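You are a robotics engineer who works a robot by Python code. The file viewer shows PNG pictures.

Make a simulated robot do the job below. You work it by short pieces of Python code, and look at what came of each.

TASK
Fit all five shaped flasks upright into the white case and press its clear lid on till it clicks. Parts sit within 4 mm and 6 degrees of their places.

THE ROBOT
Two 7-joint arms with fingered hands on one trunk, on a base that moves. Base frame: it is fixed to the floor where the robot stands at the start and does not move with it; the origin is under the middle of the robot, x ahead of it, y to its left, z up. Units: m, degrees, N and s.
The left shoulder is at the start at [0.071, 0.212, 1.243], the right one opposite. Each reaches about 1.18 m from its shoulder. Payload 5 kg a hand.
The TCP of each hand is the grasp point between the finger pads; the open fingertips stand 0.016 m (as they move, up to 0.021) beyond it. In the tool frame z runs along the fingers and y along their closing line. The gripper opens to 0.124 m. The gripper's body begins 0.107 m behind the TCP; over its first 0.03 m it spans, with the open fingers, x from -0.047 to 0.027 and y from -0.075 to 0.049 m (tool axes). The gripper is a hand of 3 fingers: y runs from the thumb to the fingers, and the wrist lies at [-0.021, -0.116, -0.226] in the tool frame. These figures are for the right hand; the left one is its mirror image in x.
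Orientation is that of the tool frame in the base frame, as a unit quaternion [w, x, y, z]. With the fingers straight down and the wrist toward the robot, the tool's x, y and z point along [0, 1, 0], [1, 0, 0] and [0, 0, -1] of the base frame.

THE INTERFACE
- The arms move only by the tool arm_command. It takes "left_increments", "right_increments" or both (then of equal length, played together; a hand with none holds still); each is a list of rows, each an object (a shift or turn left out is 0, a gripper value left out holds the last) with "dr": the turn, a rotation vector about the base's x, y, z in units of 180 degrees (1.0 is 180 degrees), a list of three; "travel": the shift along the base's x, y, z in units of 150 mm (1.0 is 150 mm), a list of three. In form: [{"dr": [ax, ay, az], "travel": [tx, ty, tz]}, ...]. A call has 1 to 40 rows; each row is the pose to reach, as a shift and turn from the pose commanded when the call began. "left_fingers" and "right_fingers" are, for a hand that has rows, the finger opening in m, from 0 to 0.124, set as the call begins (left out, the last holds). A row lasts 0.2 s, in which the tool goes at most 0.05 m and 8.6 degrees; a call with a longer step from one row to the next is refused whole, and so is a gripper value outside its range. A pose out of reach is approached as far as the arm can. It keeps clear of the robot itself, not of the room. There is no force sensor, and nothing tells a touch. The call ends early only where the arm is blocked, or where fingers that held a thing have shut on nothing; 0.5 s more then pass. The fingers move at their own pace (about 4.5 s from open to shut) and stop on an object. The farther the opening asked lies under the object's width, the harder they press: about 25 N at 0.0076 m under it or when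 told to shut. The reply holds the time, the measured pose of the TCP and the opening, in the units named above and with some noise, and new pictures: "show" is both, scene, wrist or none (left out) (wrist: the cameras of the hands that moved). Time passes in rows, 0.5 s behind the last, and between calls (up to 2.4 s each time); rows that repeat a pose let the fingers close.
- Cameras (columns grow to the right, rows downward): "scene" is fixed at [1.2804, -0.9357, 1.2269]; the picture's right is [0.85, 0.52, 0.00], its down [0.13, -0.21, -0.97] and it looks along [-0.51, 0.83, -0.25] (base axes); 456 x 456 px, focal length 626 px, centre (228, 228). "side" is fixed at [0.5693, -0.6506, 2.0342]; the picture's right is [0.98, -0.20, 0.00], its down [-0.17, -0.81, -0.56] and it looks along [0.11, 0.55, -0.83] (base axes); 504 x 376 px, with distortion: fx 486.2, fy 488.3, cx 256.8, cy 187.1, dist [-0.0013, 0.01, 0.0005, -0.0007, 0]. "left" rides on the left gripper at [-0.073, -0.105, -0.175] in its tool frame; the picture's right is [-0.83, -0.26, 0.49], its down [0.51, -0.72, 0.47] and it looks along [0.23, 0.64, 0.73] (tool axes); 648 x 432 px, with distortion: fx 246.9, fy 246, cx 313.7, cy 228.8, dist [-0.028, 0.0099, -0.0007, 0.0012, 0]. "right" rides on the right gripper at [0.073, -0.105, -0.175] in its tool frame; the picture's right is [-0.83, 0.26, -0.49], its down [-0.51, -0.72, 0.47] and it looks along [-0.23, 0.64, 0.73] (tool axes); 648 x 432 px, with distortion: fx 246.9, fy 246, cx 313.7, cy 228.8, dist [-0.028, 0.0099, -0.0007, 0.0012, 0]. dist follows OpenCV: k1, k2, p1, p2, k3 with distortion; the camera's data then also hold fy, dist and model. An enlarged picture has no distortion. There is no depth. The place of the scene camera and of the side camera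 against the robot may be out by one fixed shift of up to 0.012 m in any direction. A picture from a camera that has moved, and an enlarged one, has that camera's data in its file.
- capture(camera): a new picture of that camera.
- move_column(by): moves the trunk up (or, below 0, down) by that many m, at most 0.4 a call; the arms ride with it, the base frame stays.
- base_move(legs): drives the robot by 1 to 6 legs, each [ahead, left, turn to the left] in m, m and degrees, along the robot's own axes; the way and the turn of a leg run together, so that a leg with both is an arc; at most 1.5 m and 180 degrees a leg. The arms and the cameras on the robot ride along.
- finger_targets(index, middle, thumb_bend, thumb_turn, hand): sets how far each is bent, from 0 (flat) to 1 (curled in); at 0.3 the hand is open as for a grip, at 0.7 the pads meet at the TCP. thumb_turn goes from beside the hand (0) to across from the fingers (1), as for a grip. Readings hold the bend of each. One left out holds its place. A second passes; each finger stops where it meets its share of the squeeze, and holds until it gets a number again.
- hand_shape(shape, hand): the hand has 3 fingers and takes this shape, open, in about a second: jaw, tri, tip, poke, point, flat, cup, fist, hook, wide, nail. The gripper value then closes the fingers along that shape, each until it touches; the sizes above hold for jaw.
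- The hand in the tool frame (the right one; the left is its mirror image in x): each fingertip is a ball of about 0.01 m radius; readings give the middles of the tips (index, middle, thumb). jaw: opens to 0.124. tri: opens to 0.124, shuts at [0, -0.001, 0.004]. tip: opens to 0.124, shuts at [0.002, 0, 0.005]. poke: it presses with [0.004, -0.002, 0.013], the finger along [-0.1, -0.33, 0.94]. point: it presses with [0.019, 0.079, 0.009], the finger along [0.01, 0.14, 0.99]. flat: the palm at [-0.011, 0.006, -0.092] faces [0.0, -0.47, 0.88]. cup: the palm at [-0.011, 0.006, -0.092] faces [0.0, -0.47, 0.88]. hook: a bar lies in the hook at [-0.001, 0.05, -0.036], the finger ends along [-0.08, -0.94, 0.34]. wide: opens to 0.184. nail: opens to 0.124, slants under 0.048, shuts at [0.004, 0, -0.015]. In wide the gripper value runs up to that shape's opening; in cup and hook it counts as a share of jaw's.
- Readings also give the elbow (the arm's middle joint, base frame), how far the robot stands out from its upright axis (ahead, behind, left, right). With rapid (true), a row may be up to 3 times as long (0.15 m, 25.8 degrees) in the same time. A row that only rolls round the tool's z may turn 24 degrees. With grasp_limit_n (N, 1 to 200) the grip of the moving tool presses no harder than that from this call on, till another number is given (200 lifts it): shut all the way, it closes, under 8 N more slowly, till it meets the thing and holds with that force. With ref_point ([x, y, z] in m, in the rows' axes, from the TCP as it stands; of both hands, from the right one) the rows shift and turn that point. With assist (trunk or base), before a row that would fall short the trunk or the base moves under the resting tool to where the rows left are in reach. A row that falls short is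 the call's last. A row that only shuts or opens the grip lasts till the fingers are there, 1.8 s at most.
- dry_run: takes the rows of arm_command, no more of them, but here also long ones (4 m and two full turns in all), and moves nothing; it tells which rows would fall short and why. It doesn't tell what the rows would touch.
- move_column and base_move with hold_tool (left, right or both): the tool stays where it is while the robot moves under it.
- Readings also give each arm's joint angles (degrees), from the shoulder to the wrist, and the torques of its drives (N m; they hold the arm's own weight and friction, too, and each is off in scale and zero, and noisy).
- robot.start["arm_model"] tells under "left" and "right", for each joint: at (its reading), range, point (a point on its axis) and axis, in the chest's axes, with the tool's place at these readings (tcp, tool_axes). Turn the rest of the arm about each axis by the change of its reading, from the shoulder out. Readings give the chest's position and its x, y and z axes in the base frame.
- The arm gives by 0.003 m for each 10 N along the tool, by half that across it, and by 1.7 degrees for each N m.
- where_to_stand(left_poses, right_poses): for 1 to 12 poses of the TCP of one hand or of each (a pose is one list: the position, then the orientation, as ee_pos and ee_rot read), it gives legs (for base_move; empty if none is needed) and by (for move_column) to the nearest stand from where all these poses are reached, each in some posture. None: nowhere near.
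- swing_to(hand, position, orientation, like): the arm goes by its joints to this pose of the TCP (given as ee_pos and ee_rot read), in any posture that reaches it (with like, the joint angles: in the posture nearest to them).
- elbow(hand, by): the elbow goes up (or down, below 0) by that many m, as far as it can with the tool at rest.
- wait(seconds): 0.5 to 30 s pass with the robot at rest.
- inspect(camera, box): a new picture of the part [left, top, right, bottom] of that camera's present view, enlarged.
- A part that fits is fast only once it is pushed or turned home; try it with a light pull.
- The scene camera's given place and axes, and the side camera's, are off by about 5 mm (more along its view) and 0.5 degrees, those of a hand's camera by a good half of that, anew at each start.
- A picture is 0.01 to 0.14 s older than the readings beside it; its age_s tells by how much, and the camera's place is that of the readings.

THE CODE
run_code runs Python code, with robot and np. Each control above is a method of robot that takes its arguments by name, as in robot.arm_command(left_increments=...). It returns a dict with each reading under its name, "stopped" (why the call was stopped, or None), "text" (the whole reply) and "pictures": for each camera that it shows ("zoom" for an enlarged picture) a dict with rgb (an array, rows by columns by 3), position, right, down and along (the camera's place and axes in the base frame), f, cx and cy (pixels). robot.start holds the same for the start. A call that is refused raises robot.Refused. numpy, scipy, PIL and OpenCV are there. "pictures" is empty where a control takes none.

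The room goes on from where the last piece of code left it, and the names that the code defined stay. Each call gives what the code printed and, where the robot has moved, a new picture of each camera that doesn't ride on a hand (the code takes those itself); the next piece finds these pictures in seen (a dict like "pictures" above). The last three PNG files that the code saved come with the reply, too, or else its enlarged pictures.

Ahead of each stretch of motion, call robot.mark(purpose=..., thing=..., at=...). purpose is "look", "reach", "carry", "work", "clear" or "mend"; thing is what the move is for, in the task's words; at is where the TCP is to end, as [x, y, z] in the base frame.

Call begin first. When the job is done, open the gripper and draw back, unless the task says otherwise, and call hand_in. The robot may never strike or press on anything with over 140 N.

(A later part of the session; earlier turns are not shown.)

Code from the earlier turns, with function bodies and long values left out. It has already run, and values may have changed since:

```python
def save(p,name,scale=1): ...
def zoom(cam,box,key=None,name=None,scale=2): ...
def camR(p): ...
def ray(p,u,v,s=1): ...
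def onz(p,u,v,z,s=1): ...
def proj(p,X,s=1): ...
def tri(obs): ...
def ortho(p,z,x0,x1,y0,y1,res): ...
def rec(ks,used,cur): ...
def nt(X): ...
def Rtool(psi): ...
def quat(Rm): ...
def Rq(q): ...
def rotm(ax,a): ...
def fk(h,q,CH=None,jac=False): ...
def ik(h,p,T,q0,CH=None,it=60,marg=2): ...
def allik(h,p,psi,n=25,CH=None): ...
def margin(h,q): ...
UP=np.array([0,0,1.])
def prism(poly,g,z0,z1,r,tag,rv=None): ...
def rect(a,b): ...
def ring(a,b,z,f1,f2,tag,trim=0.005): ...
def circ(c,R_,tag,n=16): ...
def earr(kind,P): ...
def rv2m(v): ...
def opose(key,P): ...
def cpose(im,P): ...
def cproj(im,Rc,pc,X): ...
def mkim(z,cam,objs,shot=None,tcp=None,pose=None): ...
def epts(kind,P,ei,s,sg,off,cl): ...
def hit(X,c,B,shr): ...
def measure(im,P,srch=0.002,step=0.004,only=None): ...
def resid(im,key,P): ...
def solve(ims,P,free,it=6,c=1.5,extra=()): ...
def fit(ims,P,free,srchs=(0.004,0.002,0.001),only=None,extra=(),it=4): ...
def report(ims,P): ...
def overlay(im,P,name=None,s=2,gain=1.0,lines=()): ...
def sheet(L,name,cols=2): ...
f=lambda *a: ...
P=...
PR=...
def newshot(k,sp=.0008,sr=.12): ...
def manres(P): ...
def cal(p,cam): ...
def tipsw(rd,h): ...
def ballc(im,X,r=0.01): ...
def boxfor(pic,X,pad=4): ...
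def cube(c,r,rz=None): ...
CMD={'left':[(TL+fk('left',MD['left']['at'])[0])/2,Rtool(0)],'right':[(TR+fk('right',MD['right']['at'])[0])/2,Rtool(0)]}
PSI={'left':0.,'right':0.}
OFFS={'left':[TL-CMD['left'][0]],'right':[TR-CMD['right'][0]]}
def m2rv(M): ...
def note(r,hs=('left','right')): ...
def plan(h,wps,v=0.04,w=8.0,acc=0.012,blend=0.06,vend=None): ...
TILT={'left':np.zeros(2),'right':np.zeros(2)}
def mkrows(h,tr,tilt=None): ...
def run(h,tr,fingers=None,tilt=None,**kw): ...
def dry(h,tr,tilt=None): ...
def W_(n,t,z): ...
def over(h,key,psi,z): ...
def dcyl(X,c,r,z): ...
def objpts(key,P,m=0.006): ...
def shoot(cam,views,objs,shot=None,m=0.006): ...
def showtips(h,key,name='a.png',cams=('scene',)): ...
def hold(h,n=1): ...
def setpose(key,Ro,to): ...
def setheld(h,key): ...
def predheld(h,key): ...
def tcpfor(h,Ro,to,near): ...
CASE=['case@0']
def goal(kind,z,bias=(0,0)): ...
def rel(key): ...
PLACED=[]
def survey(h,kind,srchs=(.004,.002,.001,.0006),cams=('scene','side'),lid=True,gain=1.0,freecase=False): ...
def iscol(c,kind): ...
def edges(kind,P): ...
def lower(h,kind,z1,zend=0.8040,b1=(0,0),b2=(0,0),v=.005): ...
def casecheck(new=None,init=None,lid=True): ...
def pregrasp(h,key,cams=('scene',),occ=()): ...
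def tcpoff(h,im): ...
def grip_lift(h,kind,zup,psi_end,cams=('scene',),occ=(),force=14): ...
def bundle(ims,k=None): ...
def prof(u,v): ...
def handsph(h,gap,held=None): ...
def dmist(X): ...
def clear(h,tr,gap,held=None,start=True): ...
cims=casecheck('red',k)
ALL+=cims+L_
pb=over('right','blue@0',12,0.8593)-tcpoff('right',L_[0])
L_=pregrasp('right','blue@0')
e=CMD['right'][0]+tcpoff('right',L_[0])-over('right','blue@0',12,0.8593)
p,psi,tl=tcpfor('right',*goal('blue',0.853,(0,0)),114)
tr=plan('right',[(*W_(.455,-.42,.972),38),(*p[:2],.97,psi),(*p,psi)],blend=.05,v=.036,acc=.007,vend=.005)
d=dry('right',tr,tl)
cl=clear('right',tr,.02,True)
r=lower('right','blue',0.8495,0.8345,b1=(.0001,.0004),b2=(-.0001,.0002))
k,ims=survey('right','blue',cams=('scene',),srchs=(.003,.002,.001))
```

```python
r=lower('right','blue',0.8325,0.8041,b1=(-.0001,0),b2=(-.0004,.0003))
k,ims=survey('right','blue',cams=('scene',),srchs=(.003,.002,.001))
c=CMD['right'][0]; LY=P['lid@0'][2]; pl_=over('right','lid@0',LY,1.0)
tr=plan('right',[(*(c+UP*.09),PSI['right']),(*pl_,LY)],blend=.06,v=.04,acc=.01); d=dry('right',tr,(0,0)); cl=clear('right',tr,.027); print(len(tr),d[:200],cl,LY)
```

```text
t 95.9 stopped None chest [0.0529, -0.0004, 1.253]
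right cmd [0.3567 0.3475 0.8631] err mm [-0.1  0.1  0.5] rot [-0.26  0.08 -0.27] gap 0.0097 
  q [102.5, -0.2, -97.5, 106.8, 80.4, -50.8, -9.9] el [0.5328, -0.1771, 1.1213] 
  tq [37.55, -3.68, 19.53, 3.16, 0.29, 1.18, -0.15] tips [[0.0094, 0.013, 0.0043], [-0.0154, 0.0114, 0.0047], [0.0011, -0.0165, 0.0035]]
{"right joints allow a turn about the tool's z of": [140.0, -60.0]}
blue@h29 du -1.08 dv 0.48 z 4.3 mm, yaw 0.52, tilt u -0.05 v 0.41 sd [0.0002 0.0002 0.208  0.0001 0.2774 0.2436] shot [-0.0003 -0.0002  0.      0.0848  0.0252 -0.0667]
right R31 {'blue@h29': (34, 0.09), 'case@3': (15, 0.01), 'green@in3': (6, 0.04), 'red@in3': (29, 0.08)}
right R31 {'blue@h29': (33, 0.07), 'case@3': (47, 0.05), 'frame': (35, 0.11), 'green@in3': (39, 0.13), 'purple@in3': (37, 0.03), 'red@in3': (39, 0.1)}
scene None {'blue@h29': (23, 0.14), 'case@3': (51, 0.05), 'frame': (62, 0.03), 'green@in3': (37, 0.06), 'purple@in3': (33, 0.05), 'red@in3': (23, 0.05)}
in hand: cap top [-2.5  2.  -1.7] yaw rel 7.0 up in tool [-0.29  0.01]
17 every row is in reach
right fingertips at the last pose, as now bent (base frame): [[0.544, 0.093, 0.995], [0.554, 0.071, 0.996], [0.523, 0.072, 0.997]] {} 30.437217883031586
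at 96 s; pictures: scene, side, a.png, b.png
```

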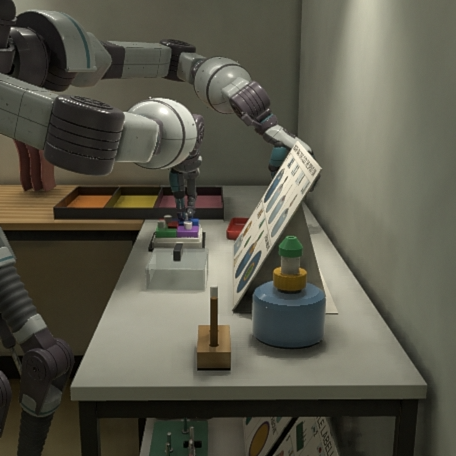

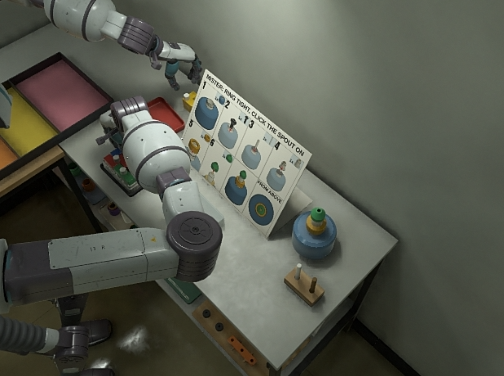

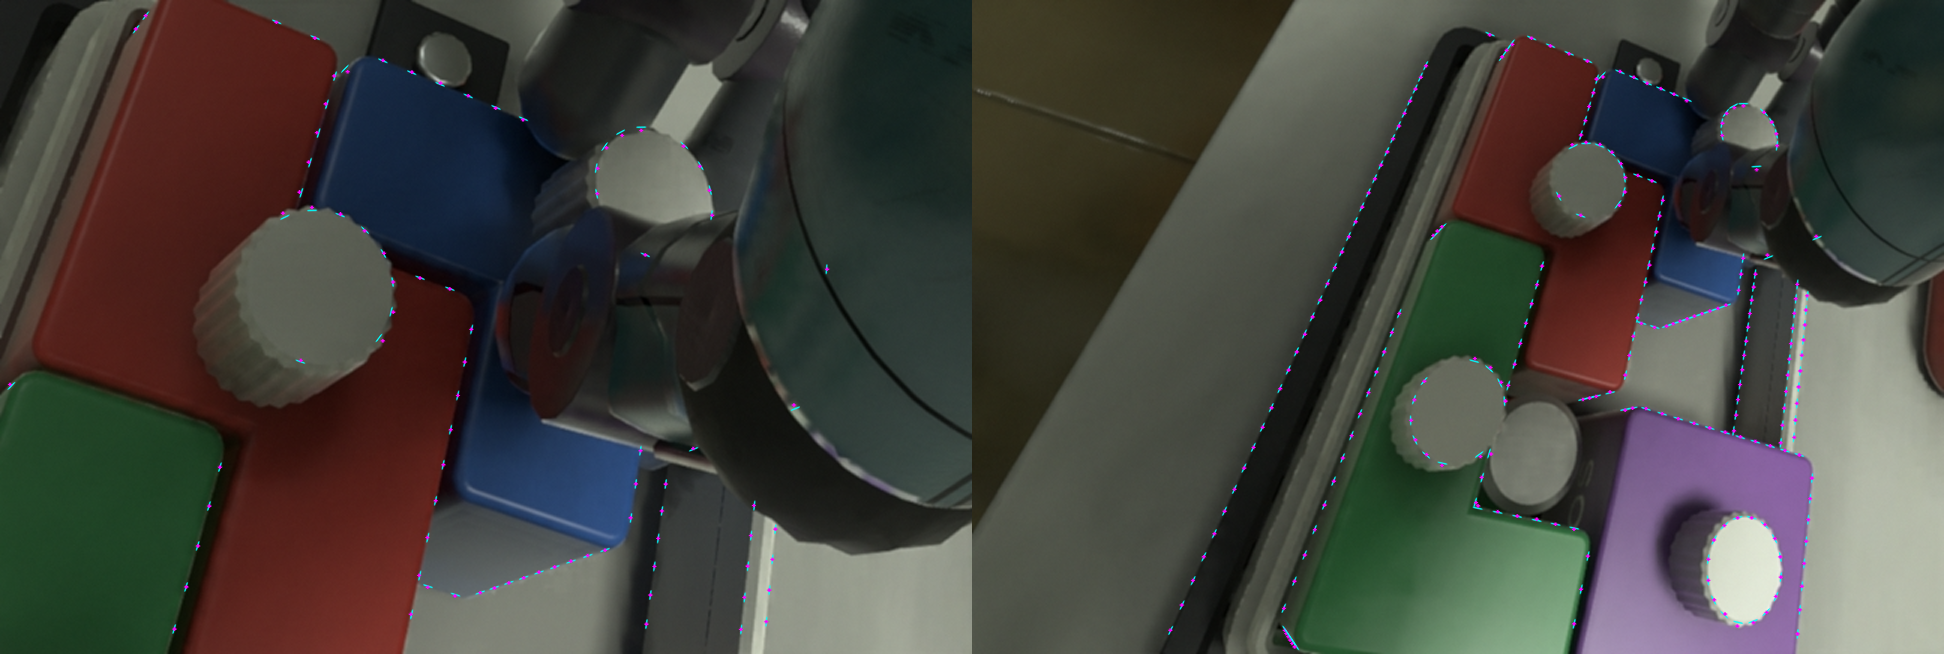

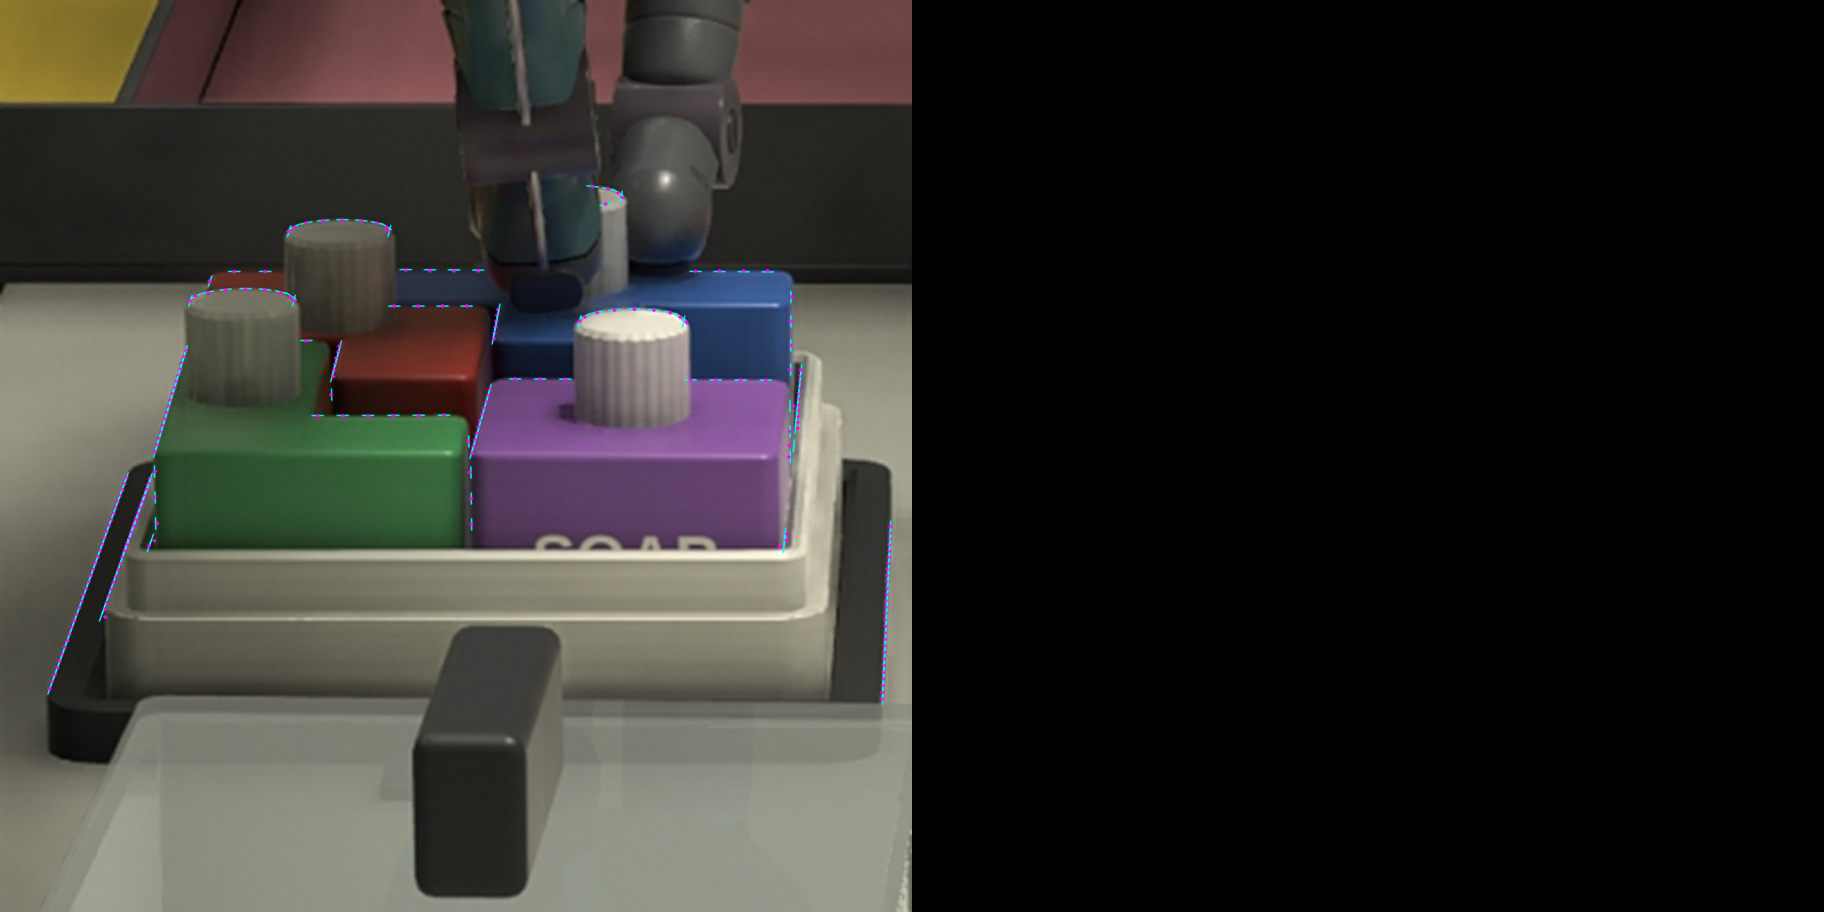

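```python
robot.mark(purpose='clear',thing='blue flask',at=c.tolist())
r=run('right',hold('right'),fingers=0.028)
robot.mark(purpose='reach',thing='clear lid',at=pl_.tolist())
r=run('right',tr,tilt=(0,0),fingers=0.034)
cims=casecheck('blue',k)
rims=shoot('right',[[CASE[0],'frame']+PLACED,['lid@0']],[CASE[0],'frame','lid@0']+PLACED); fit(rims,P,[rims[0]['shot']],(.003,.0015,.0006)); bundle(cims+rims)
L_=pregrasp('left','yellow@0',cams=('side',)); print(np.mean(OFFS['left'][2:],0),np.std(OFFS['left'][2:],0),P['m_left'],P['yellow@0'],over('left','yellow@0',25,0.8593))
for im in ALL:
    if im['cam']=='left': Rc,pc=cpose(im,P); print(im['shot'],np.round(Rc.T@(im['tcp']-pc)*1000,1))
sheet([overlay(im,P,s=1.4) for im in rims+cims],'b.png')
```

```text
t 97.6 stopped None chest [0.0527, -0.0005, 1.253]
right cmd [0.3567 0.3475 0.8631] err mm [-0.2  0.2  0.4] rot [-0.26  0.08 -0.16] gap 0.0324 
  q [102.5, -0.2, -97.5, 106.8, 80.4, -50.9, -9.9] el [0.5322, -0.1727, 1.123] 
  tq [36.94, -3.98, 17.95, 2.57, 0.17, 0.68, -0.15] tips [[0.0079, 0.0242, 0.0048], [-0.017, 0.0235, 0.0033], [0.0, -0.0292, 0.0036]]
{"right joints allow a turn about the tool's z of": [140.0, -60.0]}
t 101.5 stopped None chest [0.0521, 0.0002, 1.2535]
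right cmd [0.537  0.0785 1.    ] err mm [ 2.4 -0.1 -0.8] rot [-0.11 -0.2   0.23] gap 0.0343 
  q [110.6, 32.6, -86.7, 133.1, 51.0, -80.9, 71.4] el [0.4921, -0.4372, 1.2] 
  tq [38.27, 0.37, 17.03, -0.25, -1.36, 0.44, -0.17] tips [[0.0084, 0.026, 0.0051], [-0.0161, 0.0277, 0.0053], [-0.0004, -0.0281, 0.0036]]
{"right joints allow a turn about the tool's z of": [100.0, -240.0]}
case moved [0.03 0.92] 0.01 [ 0.3756  0.3004 32.6593]
green@in4 du -0.33 dv -0.53 z 4.3 mm, yaw 0.88, tilt u 0.00 v 0.00
purple@in4 du 0.59 dv -1.12 z 4.3 mm, yaw -0.79, tilt u 0.00 v 0.00
red@in4 du -0.71 dv -1.13 z 4.3 mm, yaw 0.55, tilt u 0.00 v 0.00
blue@in4 du -0.84 dv -0.28 z 4.3 mm, yaw 0.48, tilt u 0.00 v 0.00
scene None {'case@4': (51, 0.07), 'frame': (62, 0.02), 'green@in4': (37, 0.04), 'purple@in4': (32, 0.04), 'red@in4': (24, 0.02), 'blue@in4': (31, 0.06)}
side None {'case@4': (32, 0.45), 'frame': (30, 0.16), 'green@in4': (1, 0.24), 'purple@in4': (1, 0.4), 'red@in4': (8, 0.05), 'blue@in4': (6, 0.37)}
scene None {'case@4': (50, 0.06), 'frame': (62, 0.02), 'green@in4': (37, 0.05), 'purple@in4': (32, 0.05), 'red@in4': (23, 0.02), 'blue@in4': (31, 0.05)}
side None {'case@4': (31, 0.42), 'frame': (30, 0.15), 'green@in4': (1, 0.33), 'red@in4': (8, 0.06), 'blue@in4': (7, 0.3)}
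right R32 {'case@4': (59, 0.09), 'frame': (40, 0.04), 'lid@0': (33, 0.25), 'green@in4': (37, 0.07), 'purple@in4': (39, 0.05), 'red@in4': (14, 0.07), 'blue@in4': (38, 0.12)}
right R32 {'lid@0': (153, 0.07)}
green@in4 du -0.27 dv -0.79 z 4.2 mm, yaw 0.92, tilt u 0.00 v 0.00
purple@in4 du 0.62 dv -1.57 z 4.2 mm, yaw -0.65, tilt u 0.00 v 0.00
red@in4 du -0.65 dv -1.25 z 4.2 mm, yaw 0.55, tilt u 0.00 v 0.00
blue@in4 du -0.60 dv -0.60 z 4.2 mm, yaw -0.35, tilt u 0.00 v 0.00
left L33 {'yellow@0': (78, 0.05)}
side None {'yellow@0': (45, 0.09)}
shot [-0.0005  0.0014 -0.0007  0.0281 -0.0118  0.0363]
camera in commanded tool frame [ -74.  -104.4 -173. ] cmd tcp in cam [ -2.2  43.3 210.8]
[-0.0002 -0.0001  0.    ] [0.0001 0.     0.0001] [ 0.0015 -0.0005  0.0023 -0.0152 -0.1275 -0.0196] [ 0.5817  0.5243 32.3628] [0.5831 0.5207 0.8593]
L0 [ -2.5  43.4 211.2]
L0 [ -2.5  43.4 211.2]
L0 [ -2.5  43.4 211.2]
L0 [ -2.5  43.4 211.2]
L1 [ -2.5  43.5 210.4]
at 102 s; pictures: scene, side, a.png, b.png
```

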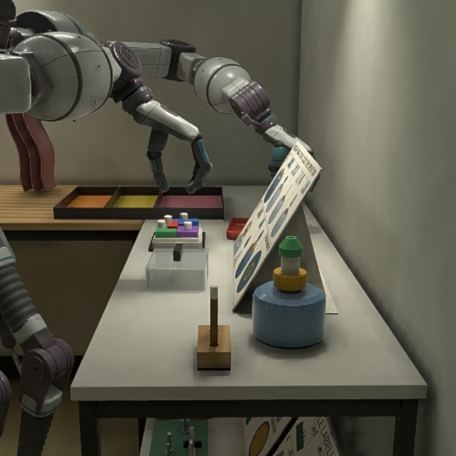

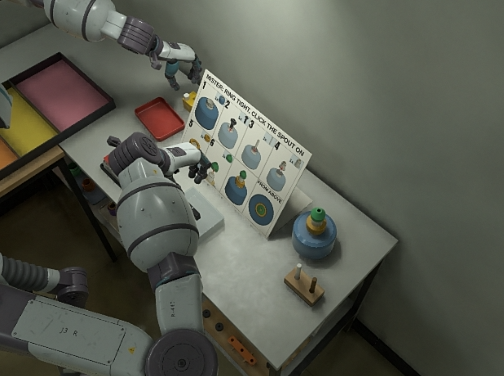

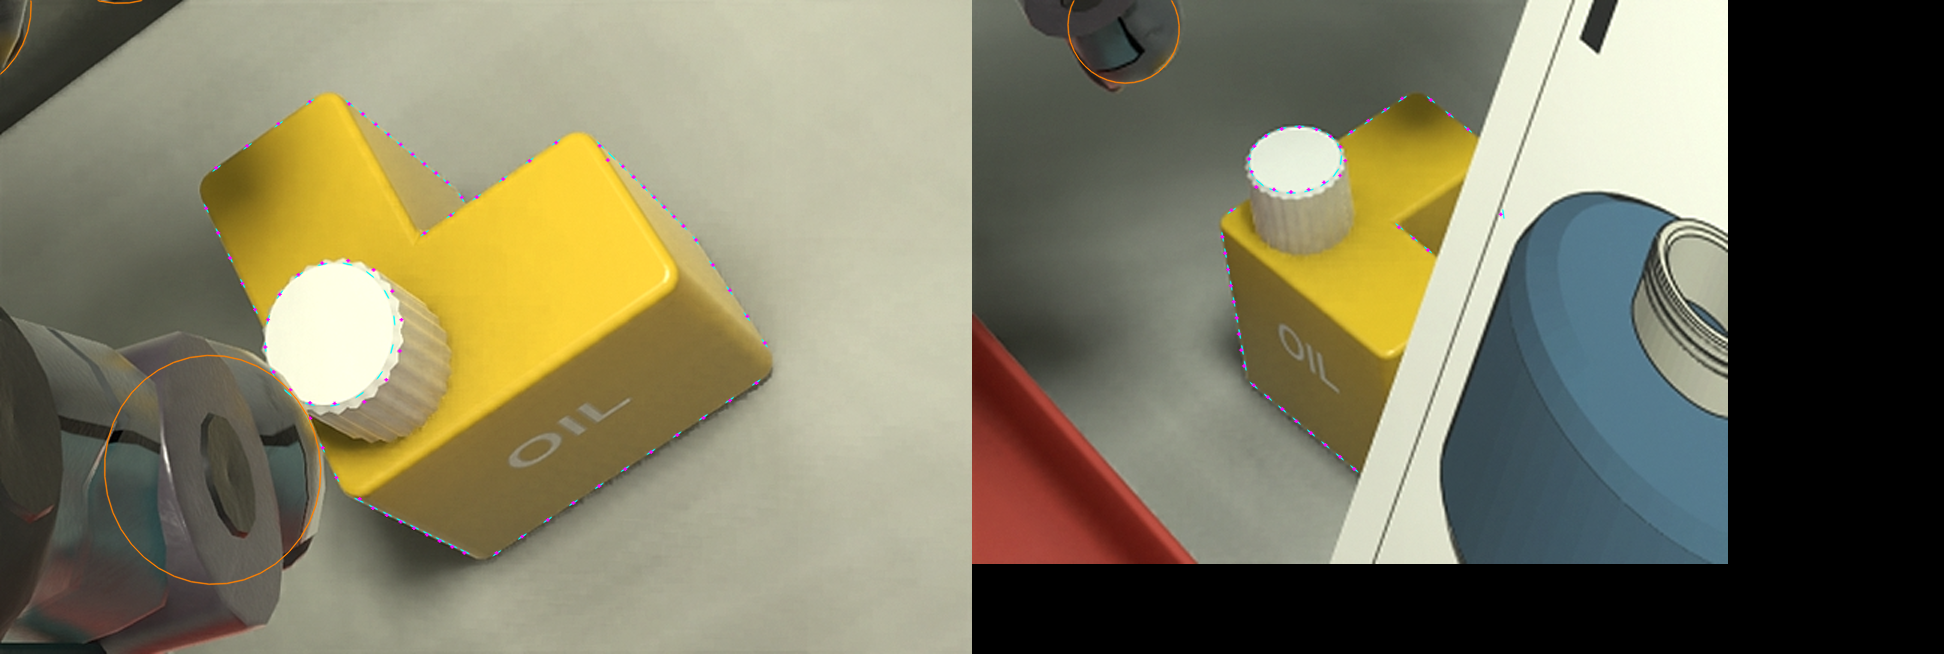

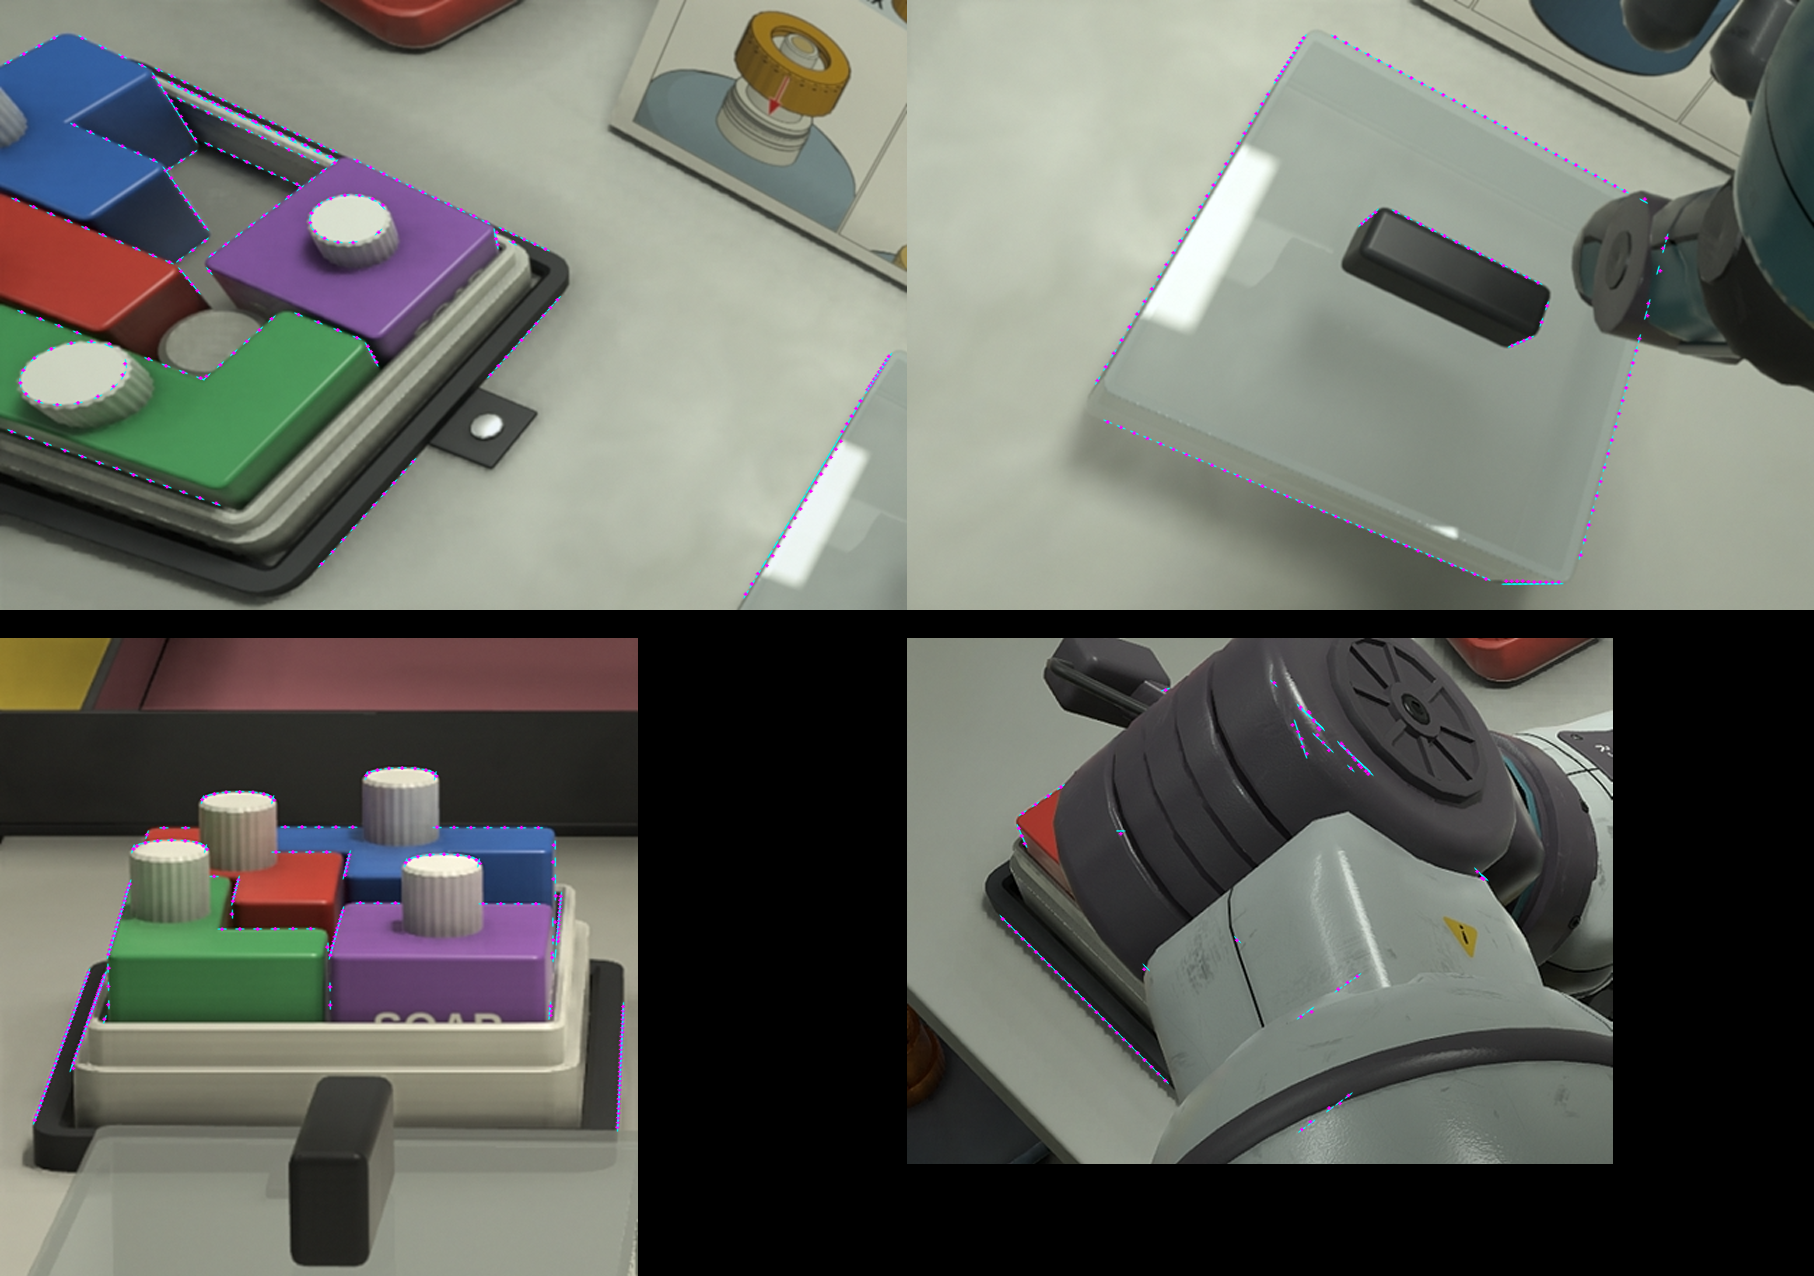

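```python
ALL[:]=[im for im in ALL if im is not cims[1]]
P['case@4']=P['case@3'].copy(); PR['case@4']=(P['case@3'].copy(),f(.0003,.0003,.2))
fit([cims[0]]+rims,P,[CASE[0],rims[0]['shot']]+PLACED,(.001,.0006)); bundle(L_); print(P['case@4']-P['case@3'])
py=over('left','yellow@0',25,0.8593)
robot.mark(purpose='reach',thing='yellow flask',at=py.tolist())
r=run('left',plan('left',[(*py,25)],v=.014,acc=.005,vend=.003),fingers=0.03)
L_=pregrasp('left','yellow@0',cams=('side',))
```

```text
left L33 {'yellow@0': (78, 0.05)}
side None {'yellow@0': (45, 0.05)}
green@in4 du -0.29 dv 0.74 z 4.2 mm, yaw 0.91, tilt u 0.00 v 0.00
purple@in4 du 0.60 dv -0.07 z 4.2 mm, yaw -0.67, tilt u 0.00 v 0.00
red@in4 du -0.63 dv 0.33 z 4.2 mm, yaw 0.45, tilt u 0.00 v 0.00
blue@in4 du -0.58 dv 0.92 z 4.2 mm, yaw -0.42, tilt u 0.00 v 0.00
[ 0.0003 -0.0003 -0.004 ]
t 103.6 stopped None chest [0.0518, -0.0001, 1.2535]
left cmd [0.5828 0.5209 0.8593] err mm [ 0.1 -0.1  1.7] rot [ 0.12  0.19 -0.09] gap 0.0309 
  q [67.6, 90.5, -62.6, 121.9, 40.3, -56.6, 75.8] el [0.1038, 0.6893, 1.2348] 
  tq [15.75, 34.52, 16.82, 2.13, -0.76, 0.48, 0.24] tips [[-0.008, 0.024, 0.0054], [0.0154, 0.0247, 0.0056], [0.0004, -0.0256, 0.0028]]
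{"left joints allow a turn about the tool's z of": [220.0, -110.0]}
left L34 {'yellow@0': (54, 0.04)}
side None {'yellow@0': (35, 0.07)}
shot [-0.0007  0.0003  0.0006 -0.0077 -0.0121  0.0116]
camera in commanded tool frame [ -73.2 -105.2 -172.8] cmd tcp in cam [ -1.9  42.7 210.8]
at 104 s; pictures: scene, side, a.png
```

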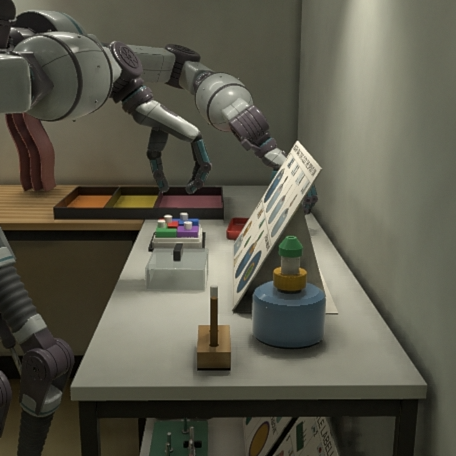

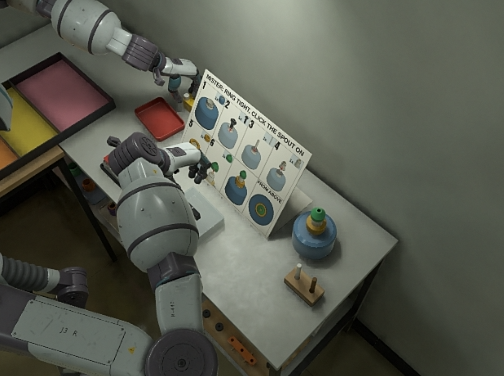

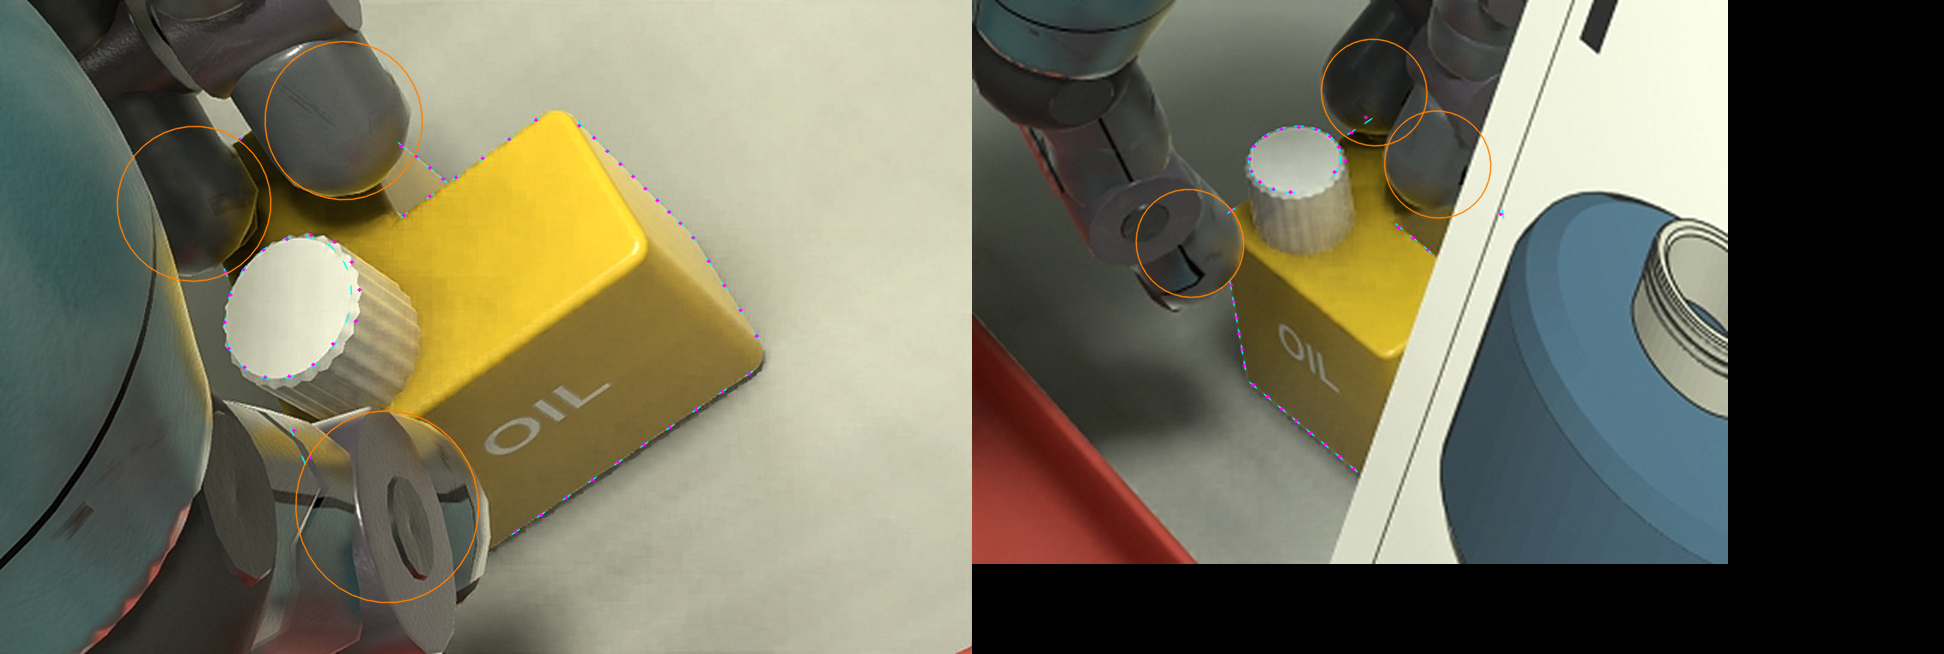

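```python
c=CMD['left'][0]; tg=goal('yellow',0.913)[1]
tr=plan('left',[(*c[:2],.93,25),(*W_(.70,.135,.965),-45),(*tg[:2],.965,-155),(*tg,-155),(*tg[:2],.864,-155)],blend=.05,v=.036,w=7.5,acc=.008,vend=.005); d=dry('left',tr); print(len(tr),d[:250],clear('left',tr,.02,True))
assert d.startswith('every')
k=grip_lift('left','yellow',0.92,-155,cams=('side',))
```

```text
34 left hand would fall short: row 29, 30, 31 (row 29: joint 4 at its end (1 is at the shoulder); short by 0.019 m and 252.0 degrees; another posture of the arm reaches the last pose; with assist the robot looks for a place from which the rows are in re {'poster': (0.05, 33.75, 19), 'wall': (0.064, 0.0, 7), 'prop': (0.065, 15.25, 7)}
Traceback (most recent call last):
  File "code55", line 4, in <module>
    assert d.startswith('every')
           ~~~~~~~~~~~~^^^^^^^^^
AssertionError
at 104 s; pictures: scene, side
```

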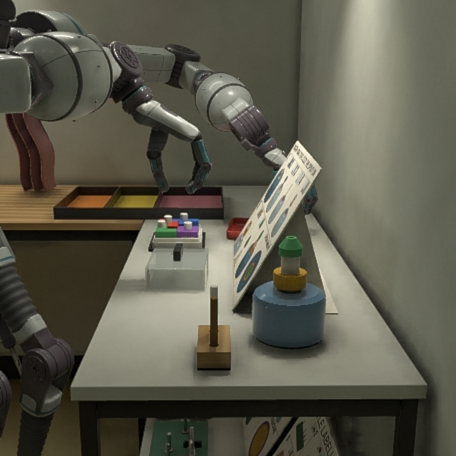

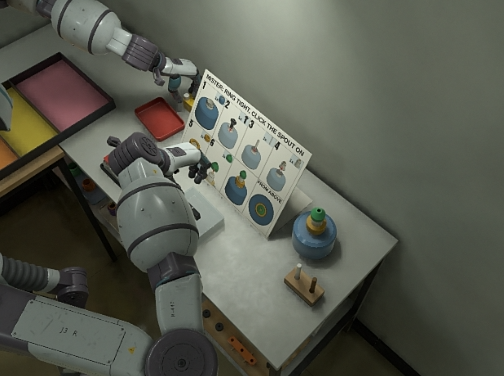

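```python
def mkrows(h,tr,tilt=None):
    tilt=TILT[h] if tilt is None else np.array(tilt,float); rows=[]; last=np.zeros(3)
    for i,x in enumerate(tr):
        tl=TILT[h]+(tilt-TILT[h])*(i+1)/len(tr); Rm=rv2m([*tl,0])@Rtool(x[3]); v=m2rv(Rm@CMD[h][1].T); n_=np.linalg.norm(v)
        if n_>90 and np.linalg.norm(v-360*v/n_-last)<np.linalg.norm(v-last): v=v-360*v/n_
        last=v; rows.append({'travel':[float(a) for a in (x[:3]-CMD[h][0])/.15],'dr':[float(a) for a in v/180]})
    return rows,Rm,tilt
d=dry('left',tr); print(len(tr),d[:250])
assert d.startswith('every')
k=grip_lift('left','yellow',0.92,-155,cams=('side',))
```

```text
34 every row is in reach
left fingertips at the last pose, as now bent (base frame): [[0.383, 0.317, 0.859], [0.392, 0.296, 0.859], [0.432, 0.331, 0.861]]
t 105.2 stopped None chest [0.0517, -0.0001, 1.2535]
left cmd [0.5828 0.5209 0.8593] err mm [-0.1 -0.1  2. ] rot [ 0.1  -0.06  0.07] gap 0.0088 
  q [67.6, 90.5, -62.7, 122.0, 40.1, -56.5, 76.0] el [0.1017, 0.692, 1.2321] 
  tq [14.85, 34.19, 16.39, 1.57, -0.61, 0.44, 0.06] tips [[-0.0089, 0.011, 0.0047], [0.0159, 0.0119, 0.0044], [0.0003, -0.0164, 0.0034]]
{"left joints allow a turn about the tool's z of": [220.0, -110.0]}
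[ 0.5804  0.525  27.8004  0.8006  0.2138  0.6881] [0.0001 0.0007 0.2329 0.0008 0.2934 0.2413]
left L35 {'yellow@h30': (44, 0.04)}
side None {'yellow@h30': (31, 0.08)}
in hand: cap top [ 4.3  0.1 -1.8] yaw rel 2.8 up in tool [-0.48  0.53]
t 106.8 stopped None chest [0.0521, 0.0002, 1.2535]
left cmd [0.5828 0.5209 0.92  ] err mm [-1.1 -1.2 -0.1] rot [0.12 0.19 0.  ] gap 0.0087 
  q [70.2, 93.0, -58.2, 124.2, 47.5, -60.2, 71.3] el [0.0889, 0.6909, 1.2554] 
  tq [17.49, 33.31, 18.26, 0.54, -0.85, 0.57, 0.25] tips [[-0.0087, 0.0119, 0.0052], [0.0152, 0.0117, 0.0049], [0.0003, -0.0161, 0.0026]]
{"left joints allow a turn about the tool's z of": [220.0, -110.0]}
[ 0.5796  0.5234 30.3397  0.861  -0.6553  1.8754] [0.0001 0.0007 0.1689 0.0007 0.2368 0.2004]
left L36 {'yellow@h31': (47, 0.03)}
side None {'yellow@h31': (60, 0.04)}
in hand: cap top [ 3.5  0.2 -1.5] yaw rel 5.34 up in tool [-0.2   1.98]
at 107 s; pictures: scene, side, a.png
```

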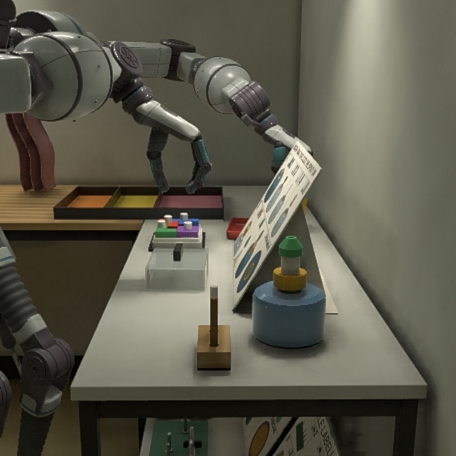

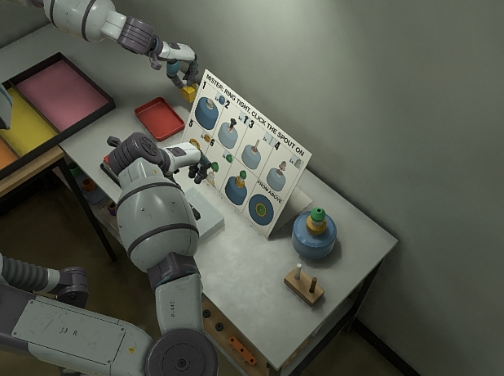

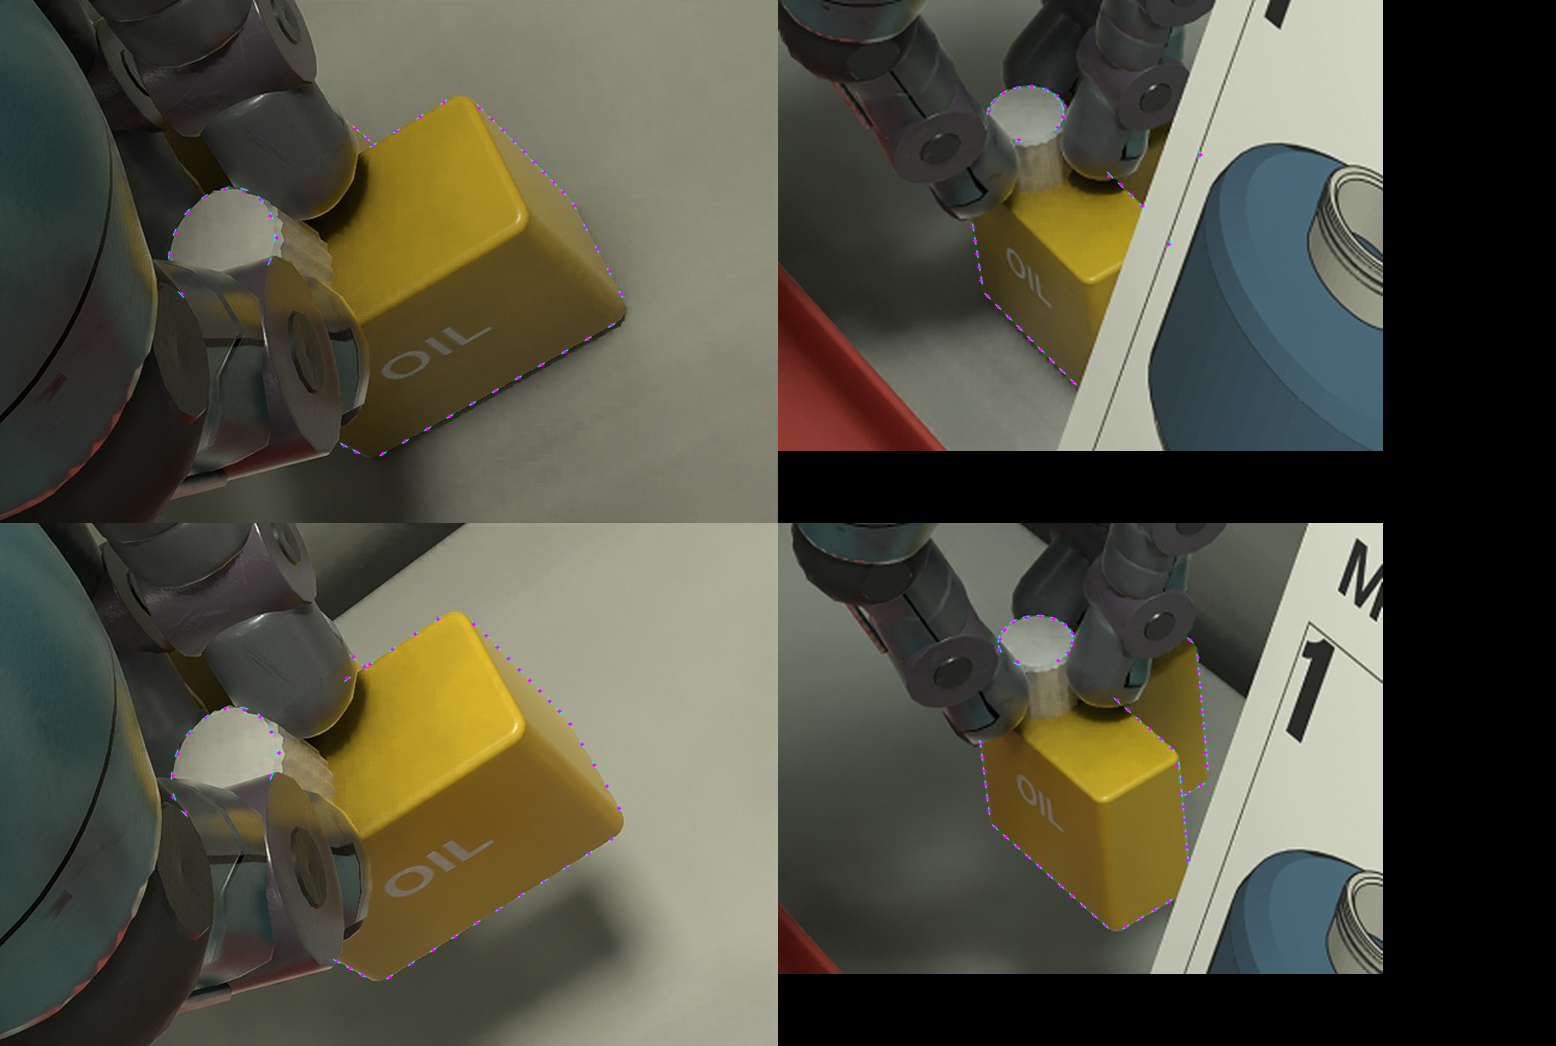

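```python
p,psi,tl=tcpfor('left',*goal('yellow',0.854,(0,.0004)),-155); print(p,psi,tl)
tr=plan('left',[(*W_(.70,.135,.96),-45),(*p[:2],.962,psi),(*p,psi)],blend=.04,v=.036,w=7.5,acc=.008,vend=.005); d=dry('left',tr,tl); cl=clear('left',tr,.02,True); print(len(tr),d[:200],cl)
assert d.startswith('every') and min(v[0] for v in cl.values())>.018
r=run('left',tr,tilt=tl)
k,ims=survey('left','yellow',cams=('scene',))
```

```text
[0.4072 0.324  0.913 ] -152.68287242264057 [-0.7306  1.8474]
31 every row is in reach
left fingertips at the last pose, as now bent (base frame): [[0.392, 0.326, 0.908], [0.403, 0.305, 0.908], [0.421, 0.331, 0.909]] {'poster': (0.056, 17.75, 20), 'wall': (0.064, 0.0, 7), 'prop': (0.065, 14.0, 7)}
t 113.3 stopped None chest [0.0523, 0.0001, 1.253]
left cmd [0.4072 0.324  0.913 ] err mm [-0.1  0.5  0.2] rot [-0.04 -0.03  0.26] gap 0.0091 
  q [77.8, 74.6, -61.1, 124.6, 114.8, -97.8, -102.6] el [0.2052, 0.6631, 1.1576] 
  tq [21.83, 23.82, 16.04, 3.17, 1.56, -0.24, 0.09] tips [[-0.0087, 0.0119, 0.0052], [0.0149, 0.0117, 0.0031], [-0.0013, -0.0159, 0.0031]]
{"left joints allow a turn about the tool's z of": [100.0, -110.0]}
yellow@h32 du -0.03 dv 1.26 z 53.7 mm, yaw 2.36, tilt u -0.52 v -0.12 sd [0.0001 0.0001 0.2279 0.0001 0.2382 0.1806] shot [ 0.0003 -0.0004 -0.0006 -0.0055  0.0132 -0.0073]
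left L37 {'yellow@h32': (38, 0.07), 'case@4': (30, 0.28), 'frame': (1, 0.26), 'green@in4': (2, 0.22), 'purple@in4': (2, 0.15), 'red@in4': (9, 0.17), 'blue@in4': (28, 0.1)}
left L37 {'yellow@h32': (38, 0.06), 'case@4': (74, 0.27), 'frame': (58, 0.17), 'green@in4': (2, 0.18), 'purple@in4': (8, 0.42), 'red@in4': (37, 0.14), 'blue@in4': (42, 0.17)}
scene None {'yellow@h32': (49, 0.08), 'case@4': (52, 0.07), 'frame': (62, 0.03), 'green@in4': (37, 0.07), 'purple@in4': (33, 0.04), 'red@in4': (23, 0.09), 'blue@in4': (6, 0.17)}
in hand: cap top [ 2.1  0.5 -1.3] yaw rel 7.7 up in tool [-0.71  2.16]
at 113 s; pictures: scene, side, a.png, b.png
```

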